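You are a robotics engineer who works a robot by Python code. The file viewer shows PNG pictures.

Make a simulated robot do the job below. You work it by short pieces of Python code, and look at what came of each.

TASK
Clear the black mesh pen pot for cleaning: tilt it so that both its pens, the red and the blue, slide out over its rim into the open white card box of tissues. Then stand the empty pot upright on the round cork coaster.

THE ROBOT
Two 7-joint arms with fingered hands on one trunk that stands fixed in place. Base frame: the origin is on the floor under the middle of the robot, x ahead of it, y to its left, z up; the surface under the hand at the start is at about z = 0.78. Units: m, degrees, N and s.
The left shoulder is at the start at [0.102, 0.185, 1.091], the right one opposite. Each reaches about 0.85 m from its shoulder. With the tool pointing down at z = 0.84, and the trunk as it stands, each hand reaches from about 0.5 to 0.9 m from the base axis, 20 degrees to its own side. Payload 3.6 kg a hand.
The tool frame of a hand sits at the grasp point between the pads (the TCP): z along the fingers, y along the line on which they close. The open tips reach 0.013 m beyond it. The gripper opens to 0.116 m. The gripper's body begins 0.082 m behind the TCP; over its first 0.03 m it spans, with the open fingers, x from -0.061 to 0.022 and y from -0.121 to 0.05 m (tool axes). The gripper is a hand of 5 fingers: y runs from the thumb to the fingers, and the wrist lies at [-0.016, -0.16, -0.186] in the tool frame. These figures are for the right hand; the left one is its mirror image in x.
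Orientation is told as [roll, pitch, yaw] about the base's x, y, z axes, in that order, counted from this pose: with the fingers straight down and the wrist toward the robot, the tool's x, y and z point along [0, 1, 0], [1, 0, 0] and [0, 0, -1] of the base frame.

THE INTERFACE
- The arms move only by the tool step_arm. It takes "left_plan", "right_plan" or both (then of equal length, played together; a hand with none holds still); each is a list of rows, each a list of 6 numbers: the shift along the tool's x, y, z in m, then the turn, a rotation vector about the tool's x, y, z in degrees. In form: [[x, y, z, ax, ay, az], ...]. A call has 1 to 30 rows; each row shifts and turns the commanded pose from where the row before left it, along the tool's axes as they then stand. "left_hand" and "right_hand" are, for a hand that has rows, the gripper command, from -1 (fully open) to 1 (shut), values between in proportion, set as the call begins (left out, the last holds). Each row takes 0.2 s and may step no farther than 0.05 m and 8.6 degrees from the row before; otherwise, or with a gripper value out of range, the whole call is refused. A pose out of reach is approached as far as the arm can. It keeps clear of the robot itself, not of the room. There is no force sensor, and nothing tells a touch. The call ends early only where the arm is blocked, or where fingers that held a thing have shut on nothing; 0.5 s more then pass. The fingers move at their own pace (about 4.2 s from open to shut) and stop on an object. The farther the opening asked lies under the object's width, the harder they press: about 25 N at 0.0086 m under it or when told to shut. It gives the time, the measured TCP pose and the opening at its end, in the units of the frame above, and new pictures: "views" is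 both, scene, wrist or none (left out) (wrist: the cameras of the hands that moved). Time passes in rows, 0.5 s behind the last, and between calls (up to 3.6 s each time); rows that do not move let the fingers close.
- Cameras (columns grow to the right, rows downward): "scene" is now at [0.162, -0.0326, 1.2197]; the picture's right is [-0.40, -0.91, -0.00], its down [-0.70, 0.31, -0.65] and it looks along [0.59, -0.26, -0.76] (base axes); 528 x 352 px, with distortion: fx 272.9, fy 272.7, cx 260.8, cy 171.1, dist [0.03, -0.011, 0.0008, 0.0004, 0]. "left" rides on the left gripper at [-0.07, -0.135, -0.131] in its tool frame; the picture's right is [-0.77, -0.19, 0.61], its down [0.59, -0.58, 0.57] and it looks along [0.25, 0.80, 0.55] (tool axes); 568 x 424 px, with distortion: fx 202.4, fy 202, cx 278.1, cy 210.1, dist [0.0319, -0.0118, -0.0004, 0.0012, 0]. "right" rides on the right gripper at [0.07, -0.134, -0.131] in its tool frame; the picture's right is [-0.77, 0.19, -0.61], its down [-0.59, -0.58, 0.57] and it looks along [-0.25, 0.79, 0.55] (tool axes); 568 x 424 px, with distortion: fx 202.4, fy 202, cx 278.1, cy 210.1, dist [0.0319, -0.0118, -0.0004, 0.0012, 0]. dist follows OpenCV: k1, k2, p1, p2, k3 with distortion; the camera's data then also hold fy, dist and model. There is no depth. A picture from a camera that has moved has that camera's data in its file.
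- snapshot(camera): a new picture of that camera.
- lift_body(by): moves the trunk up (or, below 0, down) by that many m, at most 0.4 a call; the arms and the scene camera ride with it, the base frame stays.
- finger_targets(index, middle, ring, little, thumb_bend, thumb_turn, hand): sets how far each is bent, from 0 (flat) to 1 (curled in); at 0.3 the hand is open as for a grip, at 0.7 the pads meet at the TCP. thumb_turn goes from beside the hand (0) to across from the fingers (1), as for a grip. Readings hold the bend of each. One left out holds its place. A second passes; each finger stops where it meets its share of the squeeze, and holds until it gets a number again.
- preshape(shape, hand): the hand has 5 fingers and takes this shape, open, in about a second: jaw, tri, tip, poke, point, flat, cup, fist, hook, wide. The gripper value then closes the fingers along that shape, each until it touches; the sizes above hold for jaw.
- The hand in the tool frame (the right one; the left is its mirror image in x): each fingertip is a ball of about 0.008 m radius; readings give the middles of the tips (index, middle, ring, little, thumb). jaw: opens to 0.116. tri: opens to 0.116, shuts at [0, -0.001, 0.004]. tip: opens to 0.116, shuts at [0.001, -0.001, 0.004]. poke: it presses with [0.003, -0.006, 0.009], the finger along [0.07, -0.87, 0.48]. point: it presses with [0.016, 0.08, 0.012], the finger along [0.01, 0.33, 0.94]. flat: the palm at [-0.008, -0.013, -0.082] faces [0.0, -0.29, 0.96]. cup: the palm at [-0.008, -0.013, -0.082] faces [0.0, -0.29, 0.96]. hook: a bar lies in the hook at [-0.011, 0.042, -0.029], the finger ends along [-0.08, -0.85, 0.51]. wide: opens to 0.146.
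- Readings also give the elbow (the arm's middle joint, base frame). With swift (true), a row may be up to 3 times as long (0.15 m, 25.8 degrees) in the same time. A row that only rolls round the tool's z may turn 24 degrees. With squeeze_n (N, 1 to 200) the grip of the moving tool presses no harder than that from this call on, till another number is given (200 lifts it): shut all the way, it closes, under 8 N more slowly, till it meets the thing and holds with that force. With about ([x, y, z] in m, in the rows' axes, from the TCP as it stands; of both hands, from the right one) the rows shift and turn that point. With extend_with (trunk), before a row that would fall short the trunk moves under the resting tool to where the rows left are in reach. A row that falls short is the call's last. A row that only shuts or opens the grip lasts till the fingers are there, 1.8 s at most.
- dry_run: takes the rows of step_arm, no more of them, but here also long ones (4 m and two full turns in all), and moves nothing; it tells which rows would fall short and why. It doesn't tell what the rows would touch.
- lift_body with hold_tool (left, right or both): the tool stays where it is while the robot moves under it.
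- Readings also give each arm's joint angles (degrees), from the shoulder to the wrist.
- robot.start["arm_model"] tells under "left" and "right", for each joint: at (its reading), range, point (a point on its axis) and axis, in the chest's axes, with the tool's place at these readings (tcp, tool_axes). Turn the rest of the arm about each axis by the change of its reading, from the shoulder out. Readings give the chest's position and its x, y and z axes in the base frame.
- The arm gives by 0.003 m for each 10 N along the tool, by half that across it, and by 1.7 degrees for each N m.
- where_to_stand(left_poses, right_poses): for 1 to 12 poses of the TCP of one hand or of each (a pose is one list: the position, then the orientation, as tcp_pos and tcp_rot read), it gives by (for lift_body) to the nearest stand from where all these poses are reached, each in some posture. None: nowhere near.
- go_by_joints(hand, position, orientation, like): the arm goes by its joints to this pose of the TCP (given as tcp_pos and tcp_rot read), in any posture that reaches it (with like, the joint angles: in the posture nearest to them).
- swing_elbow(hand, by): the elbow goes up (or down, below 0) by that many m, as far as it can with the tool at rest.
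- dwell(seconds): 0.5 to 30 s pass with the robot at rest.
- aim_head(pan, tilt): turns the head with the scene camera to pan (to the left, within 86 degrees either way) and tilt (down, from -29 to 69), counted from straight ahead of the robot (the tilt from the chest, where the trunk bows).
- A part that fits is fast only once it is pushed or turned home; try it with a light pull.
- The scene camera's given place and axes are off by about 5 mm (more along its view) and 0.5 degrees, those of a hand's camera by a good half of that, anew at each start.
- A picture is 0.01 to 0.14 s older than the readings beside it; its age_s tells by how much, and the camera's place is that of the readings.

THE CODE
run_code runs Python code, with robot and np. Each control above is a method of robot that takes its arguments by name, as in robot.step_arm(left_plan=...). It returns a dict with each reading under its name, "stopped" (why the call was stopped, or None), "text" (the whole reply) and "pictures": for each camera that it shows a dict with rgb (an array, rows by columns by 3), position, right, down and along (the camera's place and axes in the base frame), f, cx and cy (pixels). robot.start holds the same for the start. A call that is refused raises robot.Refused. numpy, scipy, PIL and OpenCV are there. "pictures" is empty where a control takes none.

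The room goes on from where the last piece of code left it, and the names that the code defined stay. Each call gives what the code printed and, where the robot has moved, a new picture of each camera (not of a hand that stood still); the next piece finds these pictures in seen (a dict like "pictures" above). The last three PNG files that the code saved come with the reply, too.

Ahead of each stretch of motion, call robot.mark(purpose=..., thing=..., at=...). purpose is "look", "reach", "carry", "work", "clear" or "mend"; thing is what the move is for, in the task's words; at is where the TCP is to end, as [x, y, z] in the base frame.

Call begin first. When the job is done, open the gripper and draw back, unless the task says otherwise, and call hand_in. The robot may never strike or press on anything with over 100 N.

Request:
begin()

```text
The code runs in /workdir/runs/start0.
time: 0.0
left_tcp_pos: [0.5952, 0.0638, 1.2056]
left_tcp_rot: [0.0, 0.1, 0.0]
left_finger_gap: 0.1158
left_shape: jaw
left_bend: [0.3, 0.3, 0.3, 0.3, 0.3, 0.98]
left_fingertips: [[-0.0096, 0.0655, 0.0049], [0.0098, 0.0655, 0.0055], [0.0277, 0.0666, 0.0002], [0.0443, 0.0662, -0.0195], [-0.0002, -0.0669, 0.0041]]
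left_joint angles: [107.9, 43.9, -30.2, 91.4, 55.2, -115.2, 50.7]
left_elbow: [0.3885, 0.2728, 1.1818]
right_tcp_pos: [0.4266, -0.4201, 1.1467]
right_tcp_rot: [0.1, 0.0, -0.1]
right_finger_gap: 0.1158
right_shape: jaw
right_bend: [0.3, 0.3, 0.3, 0.3, 0.3, 0.98]
right_fingertips: [[0.0081, 0.0665, 0.0044], [-0.0097, 0.0656, 0.0051], [-0.0287, 0.0655, -0.0002], [-0.0437, 0.0663, -0.0197], [-0.0004, -0.0673, 0.0041]]
right_joint angles: [6.3, 91.5, 60.6, 107.1, 91.6, -97.3, 19.4]
right_elbow: [0.1037, -0.5015, 1.1006]
trunk travel left (down, up): [-0.266, 0.496]
chest position: [0.059, -0.0015, 1.074]
chest axes: [[0.9808, -0.0001, -0.1952], [0.0002, 1.0, 0.0003], [0.1952, -0.0003, 0.9808]]
head pan, tilt: [-23.8, 49.6]
at 0 s; pictures: scene, right, left
```

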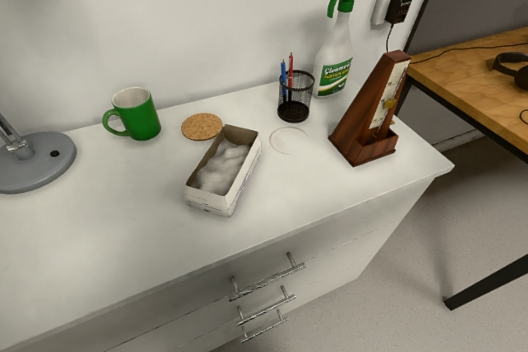

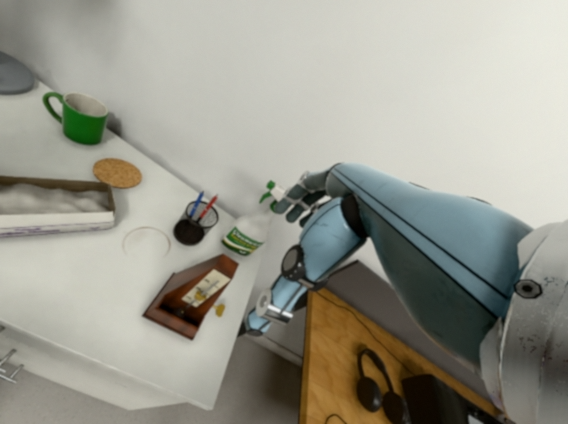

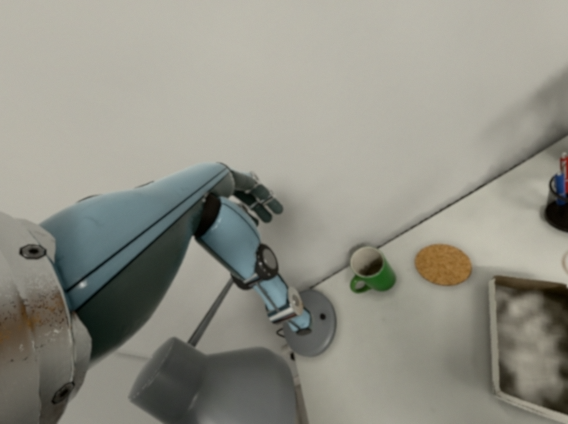

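```python
import cv2, pickle
from PIL import Image
S=robot.start
print(S.keys())
print(S['arm_model'])
for k,p in S['pictures'].items():
    print(k,{a:b for a,b in p.items() if a!='rgb'})
def up(p,name,box=None,s=3):
    im=p['rgb']
    if box: im=im[box[1]:box[3],box[0]:box[2]]
    Image.fromarray(np.asarray(im,dtype=np.uint8)).resize((im.shape[1]*s,im.shape[0]*s),Image.BICUBIC).save(name)
P0=S['pictures']
up(P0['scene'],'a.png',(160,0,430,240),5)
up(P0['right'],'b.png',(0,130,300,360),5)
up(P0['left'],'c.png',(340,130,568,424),4)
```

```text
dict_keys(['stopped', 'text', 'time', 'left_tcp_pos', 'left_tcp_rot', 'left_finger_gap', 'left_shape', 'left_bend', 'left_fingertips', 'left_joint angles', 'left_elbow', 'right_tcp_pos', 'right_tcp_rot', 'right_finger_gap', 'right_shape', 'right_bend', 'right_fingertips', 'right_joint angles', 'right_elbow', 'trunk travel left (down, up)', 'chest position', 'chest axes', 'head pan, tilt', 'pictures', 'arm_model'])
{'left': {'at': [107.89, 43.94, -30.15, 91.41, 55.15, -115.17, 50.74], 'range': [[-66.0, 170.0], [-23.0, 147.0], [-147.0, 147.0], [2.0, 144.0], [-164.0, 164.0], [-115.0, 115.0], [-172.0, 172.0]], 'point': [[0.0196, 0.1249, 0.0], [0.0387, 0.1852, 0.0251], [0.1183, 0.2178, 0.0621], [0.3024, 0.2739, 0.1694], [0.3205, 0.219, 0.2469], [0.3065, 0.0818, 0.386], [0.3537, 0.0818, 0.3578]], 'axis': [[0.0001, -0.9554, -0.2953], [-0.3075, -0.281, 0.9091], [-0.8497, -0.349, -0.3952], [0.5248, -0.6319, -0.5703], [0.0717, 0.7004, -0.7101], [-0.3962, -0.6334, -0.6647], [-0.859, -0.0001, 0.512]], 'slides': [False, False, False, False, False, False, False], 'tcp': [0.4997, 0.0656, 0.2343], 'tool_axes': [[-0.0004, 1.0, -0.0005], [0.981, 0.0005, 0.1942], [0.1942, -0.0004, -0.981]]}, 'right': {'at': [6.29, 91.52, 60.62, 107.12, 91.58, -97.29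, 19.44], 'range': [[-66.0, 170.0], [-23.0, 147.0], [-147.0, 147.0], [2.0, 144.0], [-164.0, 164.0], [-115.0, 115.0], [-172.0, 172.0]], 'point': [[0.0196, -0.1243, 0.0001], [0.0218, -0.1923, 0.0002], [0.0246, -0.2858, 0.0029], [0.0425, -0.5029, 0.0359], [0.0808, -0.5, 0.1246], [0.1531, -0.4353, 0.2947], [0.2003, -0.4353, 0.2666]], 'axis': [[-0.0002, -0.9553, 0.2958], [-0.9939, -0.0324, -0.105], [0.0295, -0.9992, 0.0285], [-0.9181, -0.0158, 0.3961], [0.3692, 0.3303, 0.8687], [0.1698, -0.943, 0.2863], [0.8595, -0.0004, -0.5112]], 'slides': [False, False, False, False, False, False, False], 'tcp': [0.3465, -0.4192, 0.1432], 'tool_axes': [[0.0003, 1.0, -0.0003], [0.9808, -0.0002, 0.1952], [0.1952, -0.0004, -0.9808]]}}
scene {'position': array([ 0.162 , -0.0326,  1.2197]), 'right': array([-4.038e-01, -9.148e-01, -1.000e-04]), 'down': array([-0.6969,  0.3077, -0.6478]), 'along': array([ 0.5927, -0.2615, -0.7618]), 'f': 272.9, 'cx': 260.8, 'cy': 171.1, 'fy': 272.7, 'dist': array([ 0.03  , -0.011 ,  0.0008,  0.0004,  0.    ]), 'model': 'radial', 'age_s': 0.05}
right {'position': array([ 0.2917, -0.3497,  1.2764]), 'right': array([ 0.1875, -0.7698,  0.6101]), 'down': array([-0.5786, -0.5886, -0.5647]), 'along': array([ 0.7938, -0.2471, -0.5558]), 'f': 202.4, 'cx': 278.1, 'cy': 210.1, 'fy': 202.0, 'dist': array([ 0.0319, -0.0118, -0.0004,  0.0012,  0.    ]), 'model': 'radial', 'age_s': 0.031}
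left {'position': array([ 0.46  , -0.0049,  1.336 ]), 'right': array([-0.1888, -0.7686, -0.6112]), 'down': array([-0.5773,  0.5903, -0.564 ]), 'along': array([ 0.7943,  0.2464, -0.5553]), 'f': 202.4, 'cx': 278.1, 'cy': 210.1, 'fy': 202.0, 'dist': array([ 0.0319, -0.0118, -0.0004,  0.0012,  0.    ]), 'model': 'radial', 'age_s': 0.032}
at 0 s; pictures: a.png, b.png, c.png
```

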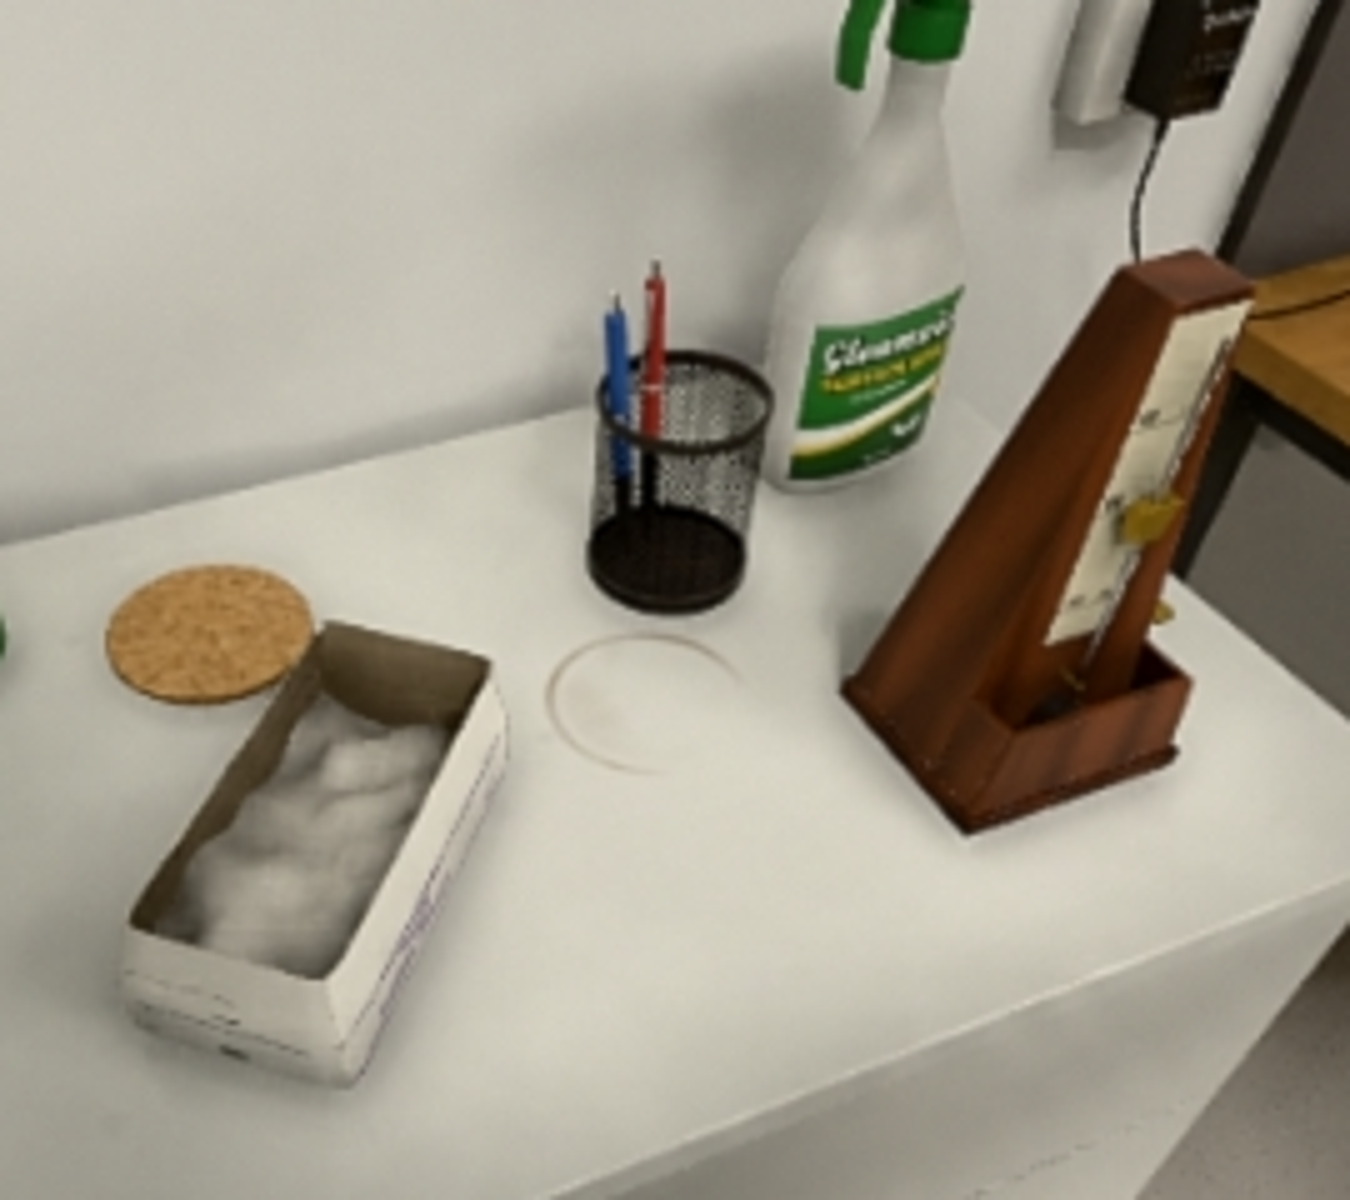

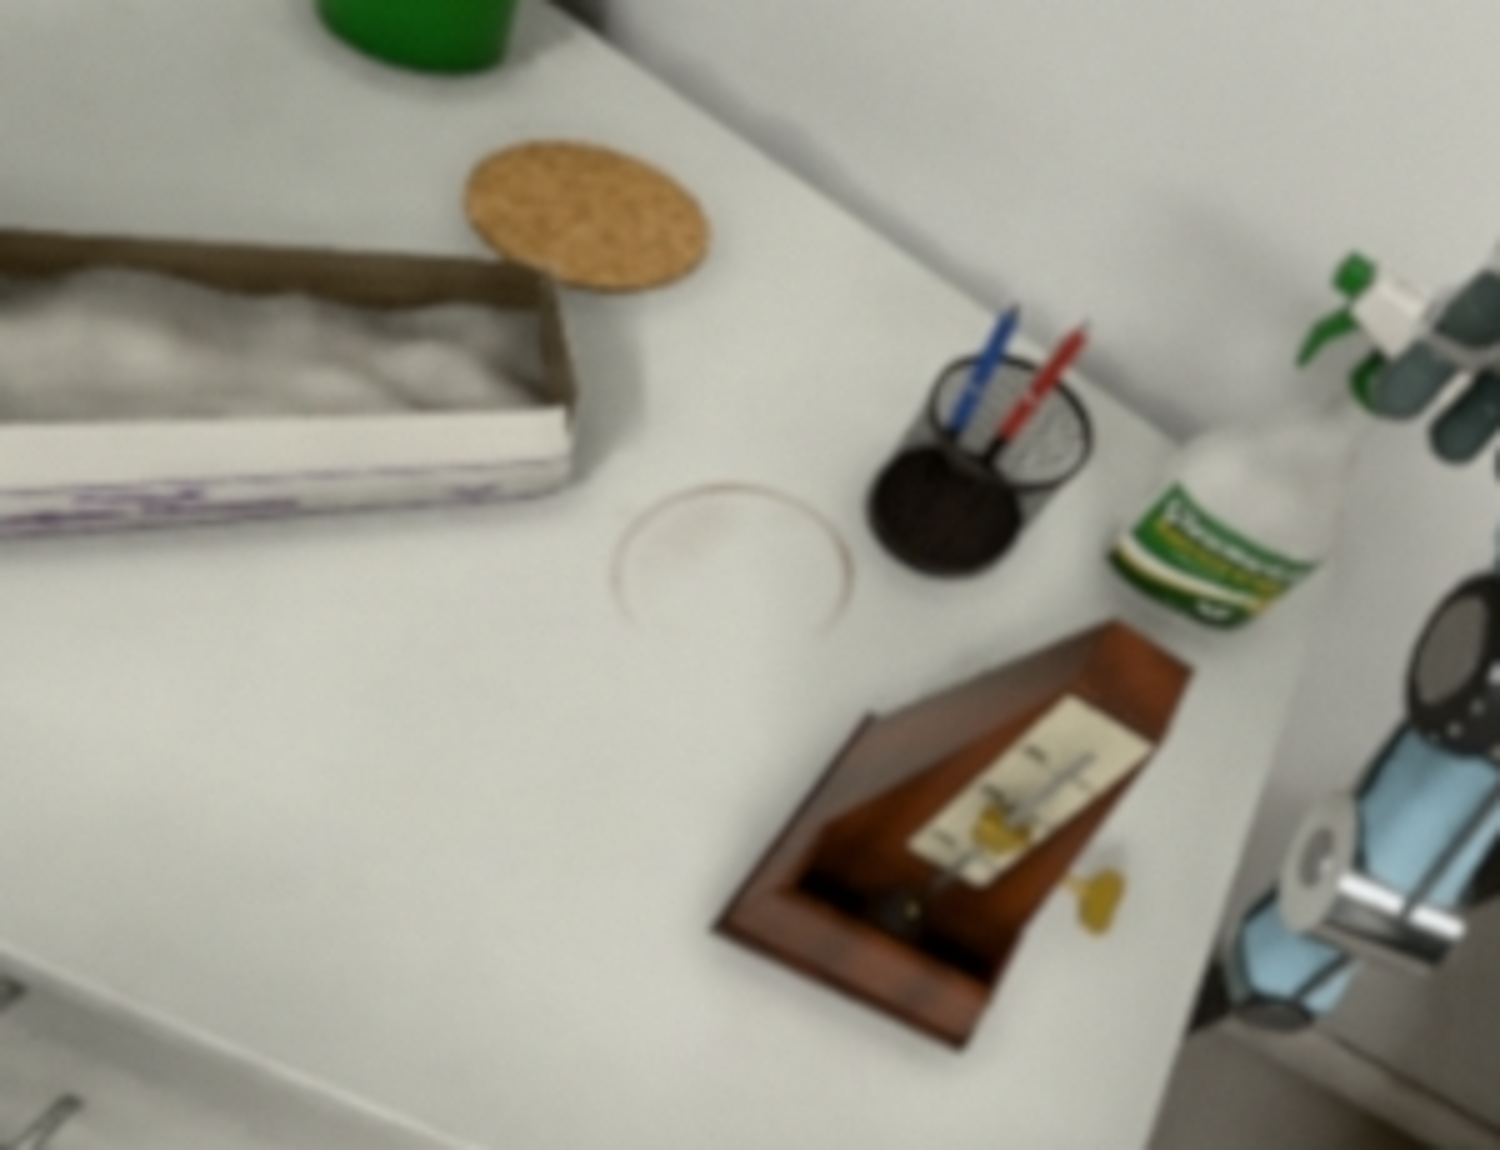

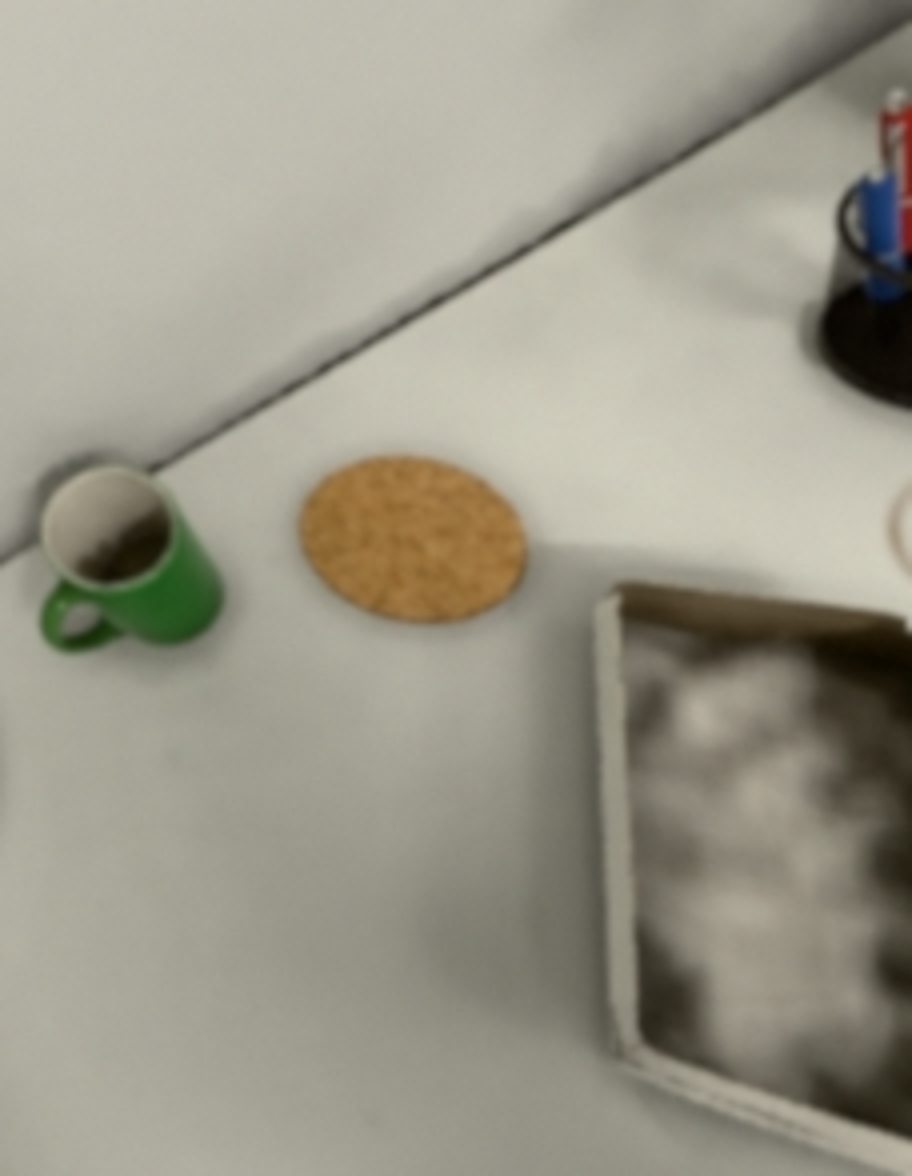

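```python
np.set_printoptions(precision=4,suppress=True,linewidth=160)
def KD(p): return np.array([[p['f'],0,p['cx']],[0,p['fy'],p['cy']],[0,0,1.]]),np.array(p['dist'],float)
def Rc(p): return np.array([p['right'],p['down'],p['along']],float)
def ray(p,u,v):
    K,D=KD(p); x=cv2.undistortPoints(np.array([[[u,v]]],float),K,D)[0,0]
    d=Rc(p).T@np.array([x[0],x[1],1]); return np.array(p['position'],float),d/np.linalg.norm(d)
def onz(p,u,v,z):
    o,d=ray(p,u,v); return o+d*(z-o[2])/d[2]
def proj(p,X):
    X=np.atleast_2d(X).astype(float); K,D=KD(p); Y=(X-p['position'])@Rc(p).T
    return cv2.projectPoints(Y,np.zeros(3),np.zeros(3),K,D)[0][:,0]
def tri(*obs):
    A=np.zeros((3,3));b=np.zeros(3);rs=[ray(*o) for o in obs]
    for o,d in rs:
        M=np.eye(3)-np.outer(d,d);A+=M;b+=M@o
    X=np.linalg.solve(A,b)
    return X,[round(float(np.linalg.norm(np.cross(X-o,d))),4) for o,d in rs]
def sa(U,V): return (P0['scene'],160+(U+.5)/5-.5,(V+.5)/5-.5)
def rb(U,V): return (P0['right'],(U+.5)/5-.5,130+(V+.5)/5-.5)
def lc(U,V): return (P0['left'],340+(U+.5)/4-.5,130+(V+.5)/4-.5)
print('coaster',tri(sa(210,632),rb(587,214),lc(413,538)))
print('coaster',tri(sa(210,632),rb(587,214)))
print('red top',tri(sa(656,262),rb(1087,322),lc(897,92)))
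print('blue top',tri(sa(616,293),rb(1017,303),lc(878,170)))
print('box FL',tri(sa(328,622),rb(547,268),lc(617,585)))
print('box FR',tri(sa(491,660),rb(567,407)))
print('box NL',tri(sa(130,922),lc(632,1048)))
print('metro corner',tri(sa(968,835),rb(712,931)))
print('metro corner2',tri(sa(1178,755),rb(964,1051)))
print('metro corner3',tri(sa(840,690),rb(868,714)))
print('metro top',tri(sa(1118,268),rb(1113,620)),tri(sa(1198,249),rb(1194,668)),tri(sa(1256,288),rb(1160,740)))
print('pot rim',tri(sa(686,400),rb(1011,421)))
print('pot base',tri(sa(666,557),rb(945,510)))
print('trigger',tri(sa(850,88),rb(1303,362)))
for z in (0.78,):
    for n,o in dict(boxNR=sa(352,1086),boxNL=sa(130,1025),boxFR=sa(505,765),edge1=sa(560,1195),edge2=sa(1345,880),wall1=sa(0,548),wall2=sa(585,408),bottle1=sa(790,492),bottle2=sa(920,450),bottle3=rb(1110,555),bottle4=rb(1230,632),mug=rb(440,72)).items(): print(n,onz(*o,z))
```

```text
coaster (array([ 0.6866, -0.1053,  0.7875]), [0.0027, 0.0002, 0.0026])
coaster (array([ 0.6835, -0.1072,  0.791 ]), [0.0005, 0.0005])
red top (array([ 0.6904, -0.3349,  0.922 ]), [0.0045, 0.0014, 0.0033])
blue top (array([ 0.6691, -0.3034,  0.9229]), [0.0051, 0.002, 0.0056])
box FL (array([ 0.6107, -0.1425,  0.8375]), [0.0047, 0.0002, 0.0047])
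box FR (array([ 0.5536, -0.1982,  0.8457]), [0.0006, 0.0006])
box NL (array([ 0.4851, -0.0248,  0.8377]), [0.0056, 0.0056])
metro corner (array([ 0.4358, -0.3662,  0.7835]), [0.002, 0.002])
metro corner2 (array([ 0.435 , -0.4749,  0.7881]), [0.0023, 0.0023])
metro corner3 (array([ 0.5344, -0.3654,  0.7849]), [0.0026, 0.0026])
metro top (array([ 0.4949, -0.404 ,  0.9953]), [0.002, 0.002]) (array([ 0.494 , -0.4357,  0.9965]), [0.003, 0.003]) (array([ 0.466 , -0.4353,  0.9956]), [0.0029, 0.0029])
pot rim (array([ 0.645 , -0.3345,  0.8804]), [0.0012, 0.0012])
pot base (array([ 0.6465, -0.3341,  0.7918]), [0.0012, 0.0012])
trigger (array([ 0.6902, -0.4279,  0.9821]), [0.0017, 0.0017])
boxNR [ 0.4256 -0.0866  0.78  ]
boxNL [ 0.4853 -0.0182  0.78  ]
boxFR [ 0.5542 -0.2051  0.78  ]
edge1 [ 0.355  -0.1383  0.78  ]
edge2 [ 0.3532 -0.4957  0.78  ]
wall1 [ 0.8047 -0.0278  0.78  ]
wall2 [ 0.8019 -0.3655  0.78  ]
bottle1 [ 0.6813 -0.4311  0.78  ]
bottle2 [ 0.686  -0.5188  0.78  ]
bottle3 [ 0.6923 -0.424   0.78  ]
bottle4 [ 0.6933 -0.513   0.78  ]
mug [ 0.7176 -0.0037  0.78  ]
at 0 s; pictures: none, as the robot has not moved
```

```python
up(P0['scene'],'a.png',(265,45,325,130),14)
up(P0['right'],'b.png',(165,183,230,252),14)
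up(P0['scene'],'c.png',(175,105,275,225),10)
```

```text
at 0 s; pictures: a.png, b.png, c.png
```

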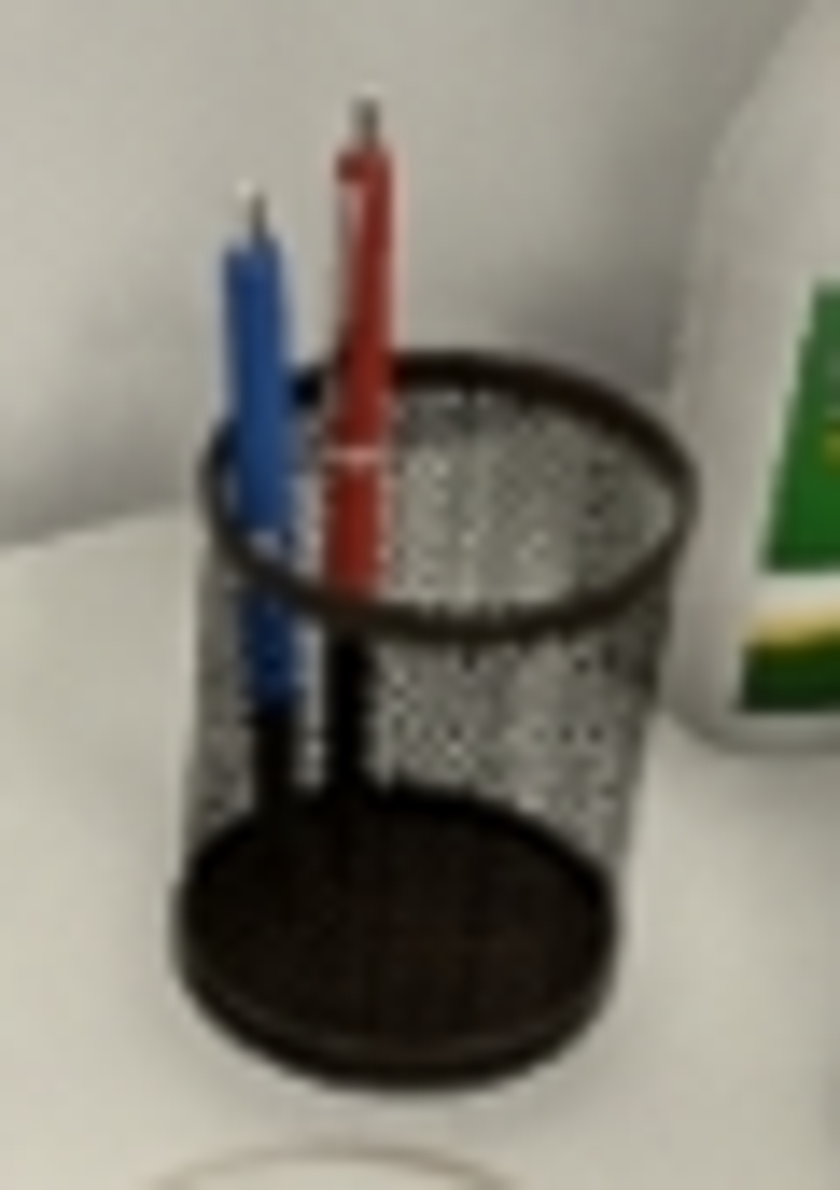

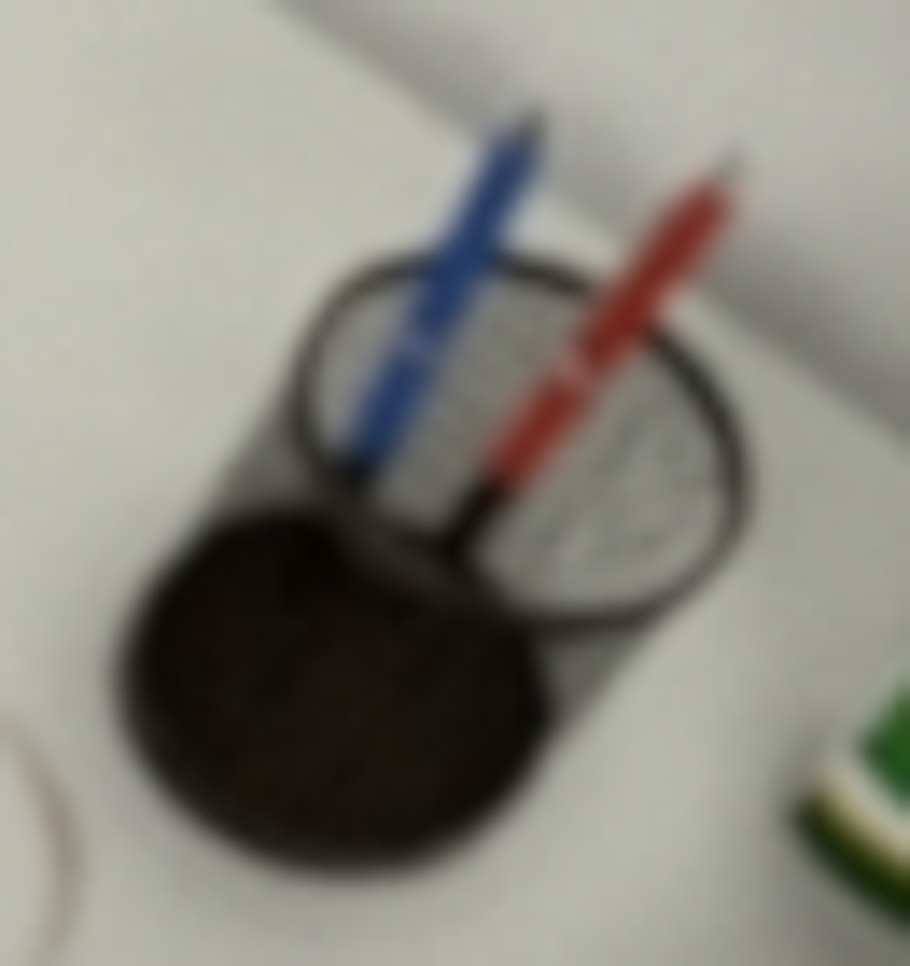

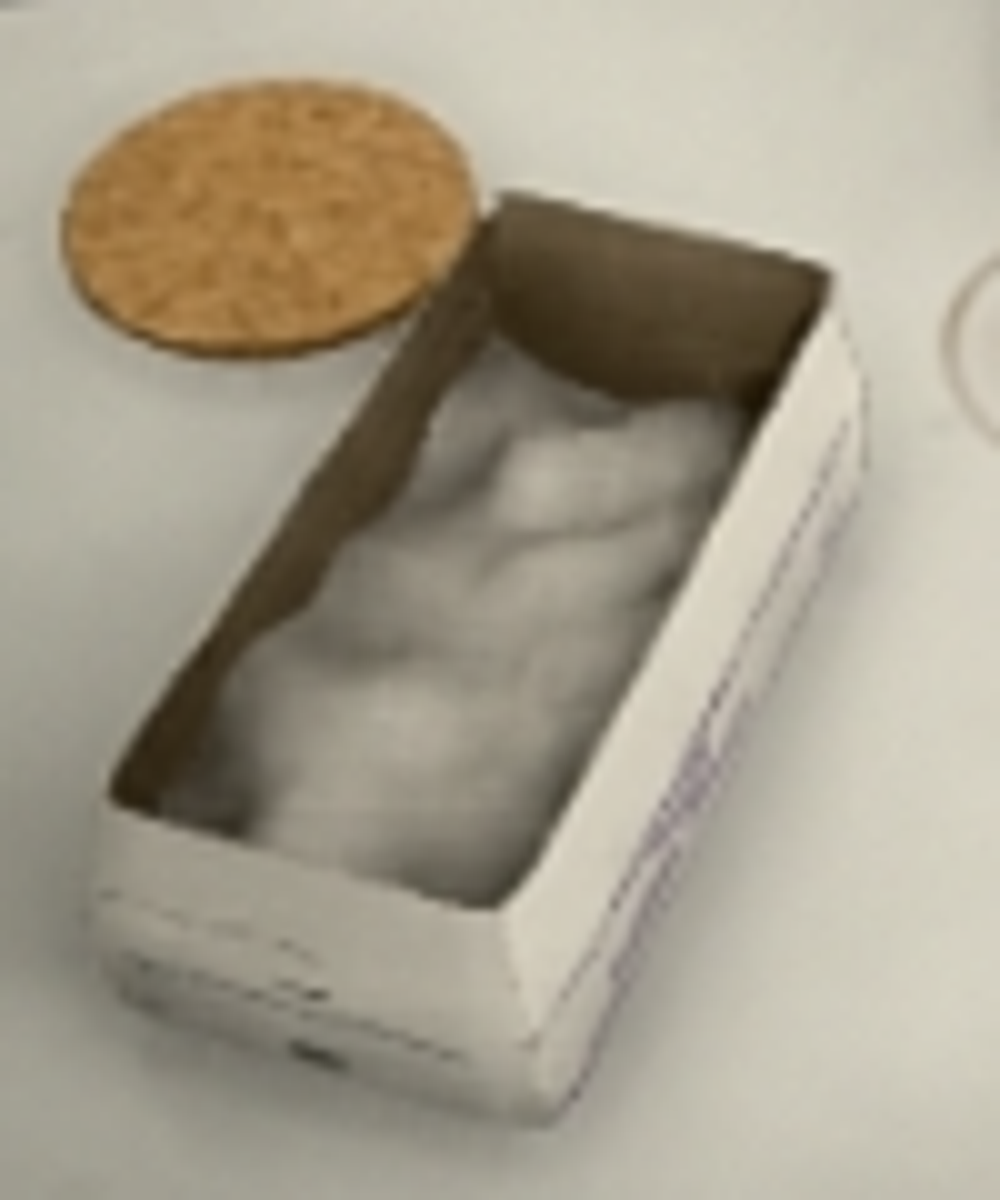

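```python
from scipy.optimize import least_squares
def mk(p,x0,y0,s): return lambda U,V:(p,x0+(U+.5)/s-.5,y0+(V+.5)/s-.5)
a=mk(P0['scene'],265,45,14);b=mk(P0['right'],165,183,14);c=mk(P0['scene'],175,105,10)
def fitc(obs,x0,z=None):
    def f(x):
        zz=x[2] if z is None else z
        return [np.linalg.norm(onz(*o,zz)[:2]-x[:2])-x[3] for o in obs]
    r=least_squares(f,x0);return r.x,np.abs(r.fun).max()
rimA=[a(*q) for q in [(212,480),(240,555),(330,605),(470,628),(590,605),(660,555),(686,495),(650,435),(560,388),(440,368),(305,388)]]
rimB=[b(*q) for q in [(303,400),(325,315),(390,268),(530,272),(680,360),(738,480),(700,570),(620,618),(540,620),(325,470)]]
print('rim',fitc(rimA+rimB,[.645,-.334,.88,.04]))
baseA=[a(*q) for q in [(178,960),(230,1040),(310,1082),(400,1092),(500,1078),(580,1028),(615,960)]]
baseB=[b(*q) for q in [(115,690),(145,775),(230,850),(340,878),(450,855),(520,785)]]
print('base',fitc(baseA+baseB,[.645,-.334,.785,.04]))
for z in (.78,.785): print(z,fitc(baseA,[.645,-.334,.785,.04],z),fitc(baseB,[.645,-.334,.785,.04],z))
coA=[c(*q) for q in [(62,225),(100,150),(190,95),(300,78),(400,100),(460,150),(478,210),(400,305),(250,340),(110,305)]]
coB=[rb(*q) for q in [(466,195),(490,155),(560,141),(650,165),(700,205),(710,240),(680,275),(610,288),(490,245)]]
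coC=[lc(*q) for q in [(300,525),(330,475),(400,456),(480,480),(526,550),(500,598),(425,620),(345,595)]]
print('coaster',fitc(coA+coB,[.68,-.1,.79,.05]),fitc(coC+coB,[.68,-.1,.79,.05]),fitc(coA+coB+coC,[.68,-.1,.79,.05]))
for z in (.838,.845):
    B=np.array([onz(*c(*q),z) for q in [(497,192),(833,268),(503,912),(107,797)]]);print(B,B.mean(0),np.linalg.norm(B-np.roll(B,1,0),axis=1))
    print(onz(*rb(547,268),z),onz(*rb(567,407),z),onz(*rb(0,230),z),onz(*rb(0,425),z),onz(*lc(617,585),z),onz(*lc(636,1048),z))
print('pens',tri(a(366,100),b(738,155)),tri(a(354,455),b(572,372)),tri(a(252,188),b(538,105)),tri(a(264,538),b(418,348)))
print('tissue',tri(c(560,470),rb(425,365)))
```

```text
rim (array([ 0.6489, -0.3353,  0.8773,  0.0387]), np.float64(0.0018726032121115233))
base (array([ 0.6488, -0.335 ,  0.7837,  0.0386]), np.float64(0.002948498619284763))
0.78 (array([ 0.6529, -0.3387, -0.2852,  0.0401]), np.float64(0.0009378589417609745)) (array([ 0.6535, -0.3339,  0.7855,  0.0392]), np.float64(0.0002950436650549712))
0.785 (array([ 0.6473, -0.3353,  0.785 ,  0.0396]), np.float64(0.0009271775398950396)) (array([ 0.6498, -0.334 ,  0.785 ,  0.0389]), np.float64(0.00029206904205111156))
coaster (array([ 0.6871, -0.1084,  0.7906,  0.0489]), np.float64(0.0014681405840561018)) (array([ 0.6942, -0.103 ,  0.7812,  0.0496]), np.float64(0.0018189334948105138)) (array([ 0.6907, -0.1061,  0.7871,  0.0492]), np.float64(0.005853721923023018))
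[[ 0.6132 -0.1457  0.838 ]
 [ 0.5616 -0.2021  0.838 ]
 [ 0.4333 -0.0853  0.838 ]
 [ 0.4849 -0.0297  0.838 ]] [ 0.5232 -0.1157  0.838 ] [0.173  0.0765 0.1735 0.0759]
[ 0.61   -0.1429  0.838 ] [ 0.559  -0.1951  0.838 ] [ 0.508  -0.0449  0.838 ] [ 0.4569 -0.1035  0.838 ] [ 0.6104 -0.1375  0.838 ] [ 0.4845 -0.0202  0.838 ]
[[ 0.6049 -0.1437  0.845 ]
 [ 0.5542 -0.199   0.845 ]
 [ 0.4283 -0.0844  0.845 ]
 [ 0.479  -0.0298  0.845 ]] [ 0.5166 -0.1142  0.845 ] [0.1698 0.0751 0.1703 0.0745]
[ 0.605  -0.1462  0.845 ] [ 0.5547 -0.1976  0.845 ] [ 0.5045 -0.0498  0.845 ] [ 0.4542 -0.1074  0.845 ] [ 0.6083 -0.1357  0.845 ] [ 0.4841 -0.02    0.845 ]
pens (array([ 0.6837, -0.3344,  0.9281]), [0.0017, 0.0017]) (array([ 0.6744, -0.3334,  0.8706]), [0.0007, 0.0007]) (array([ 0.664 , -0.3044,  0.9289]), [0.0014, 0.0014]) (array([ 0.6611, -0.31  ,  0.868 ]), [0.0003, 0.0003])
tissue (array([ 0.5622, -0.1381,  0.8044]), [0.0009, 0.0009])
at 0 s; pictures: none, as the robot has not moved
```

```python
ZT=0.783
POT=np.array([0.650,-0.335]);PR=0.039;PH=0.096
COA=np.array([0.690,-0.106])
BOX=np.array([[0.610,-0.143],[0.558,-0.199],[0.431,-0.083],[0.483,-0.027]]);BZ=0.841
def circ(c,r,z,n=40,ry=None):
    t=np.linspace(0,2*np.pi,n);return np.c_[c[0]+r*np.cos(t),c[1]+(ry or r)*np.sin(t),np.full(n,z)]
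def rect(x0,x1,y0,y1,z): return np.array([[x0,y0,z],[x1,y0,z],[x1,y1,z],[x0,y1,z],[x0,y0,z]])
def overlay(p,lines,name,box=None,s=3,pts=None):
    im=np.asarray(p['rgb'],np.uint8); box=box or (0,0,im.shape[1],im.shape[0])
    im=cv2.resize(im[box[1]:box[3],box[0]:box[2]],None,fx=s,fy=s,interpolation=cv2.INTER_CUBIC)
    for L in lines:
        L=np.asarray(L,float)
        Y=(L-p['position'])@Rc(p).T
        if (Y[:,2]<0.02).any() or (np.abs(Y[:,:2]/Y[:,2:]).max()>2): continue
        q=((proj(p,L)-box[:2]+.5)*s-.5).round().astype(np.int32)
        cv2.polylines(im,[q],False,(255,0,255),1,cv2.LINE_AA)
    if pts is not None:
        for q in ((proj(p,pts)-box[:2]+.5)*s-.5).round().astype(int): cv2.circle(im,tuple(map(int,q)),3,(255,255,0),-1)
    Image.fromarray(im).save(name)
mb=rect(.436,.537,-.365,-.476,ZT);mt=rect(.466,.496,-.404,-.437,.996)
print('mug rim',tri((P0['scene'],131,97),(P0['right'],85.5,105),lc(106,525)))
print('nozzle',onz(*rb(1352,272),1.03),onz(*rb(1352,272),1.02))
print('collar',tri(sa(928,40),rb(1378,385)))
BOT=np.array([0.708,-0.475]);MUG=np.array([0.735,0.03])
world=[circ(POT,PR,ZT),circ(POT,PR,ZT+PH),circ(COA,.049,.788),np.c_[np.r_[BOX,BOX[:1]],np.full(5,BZ)],mb,mt]+[np.array([mb[i],mt[i]]) for i in range(4)]+[circ(BOT,.03,z,ry=.05) for z in (ZT,.84,.89)]+[circ(MUG,.041,z) for z in (ZT,.88)]
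overlay(P0['scene'],world,'a.png',(90,0,430,240),4);overlay(P0['right'],world,'b.png',(0,70,320,360),4);overlay(P0['left'],world,'c.png',(300,130,568,424),3)
```

```text
mug rim (array([0.7329, 0.0221, 0.874 ]), [0.0033, 0.0018, 0.0031])
nozzle [ 0.7099 -0.4178  1.03  ] [ 0.7269 -0.4206  1.02  ]
collar (array([ 0.6909, -0.4638,  0.9966]), [0.003, 0.003])
at 0 s; pictures: a.png, b.png, c.png
```

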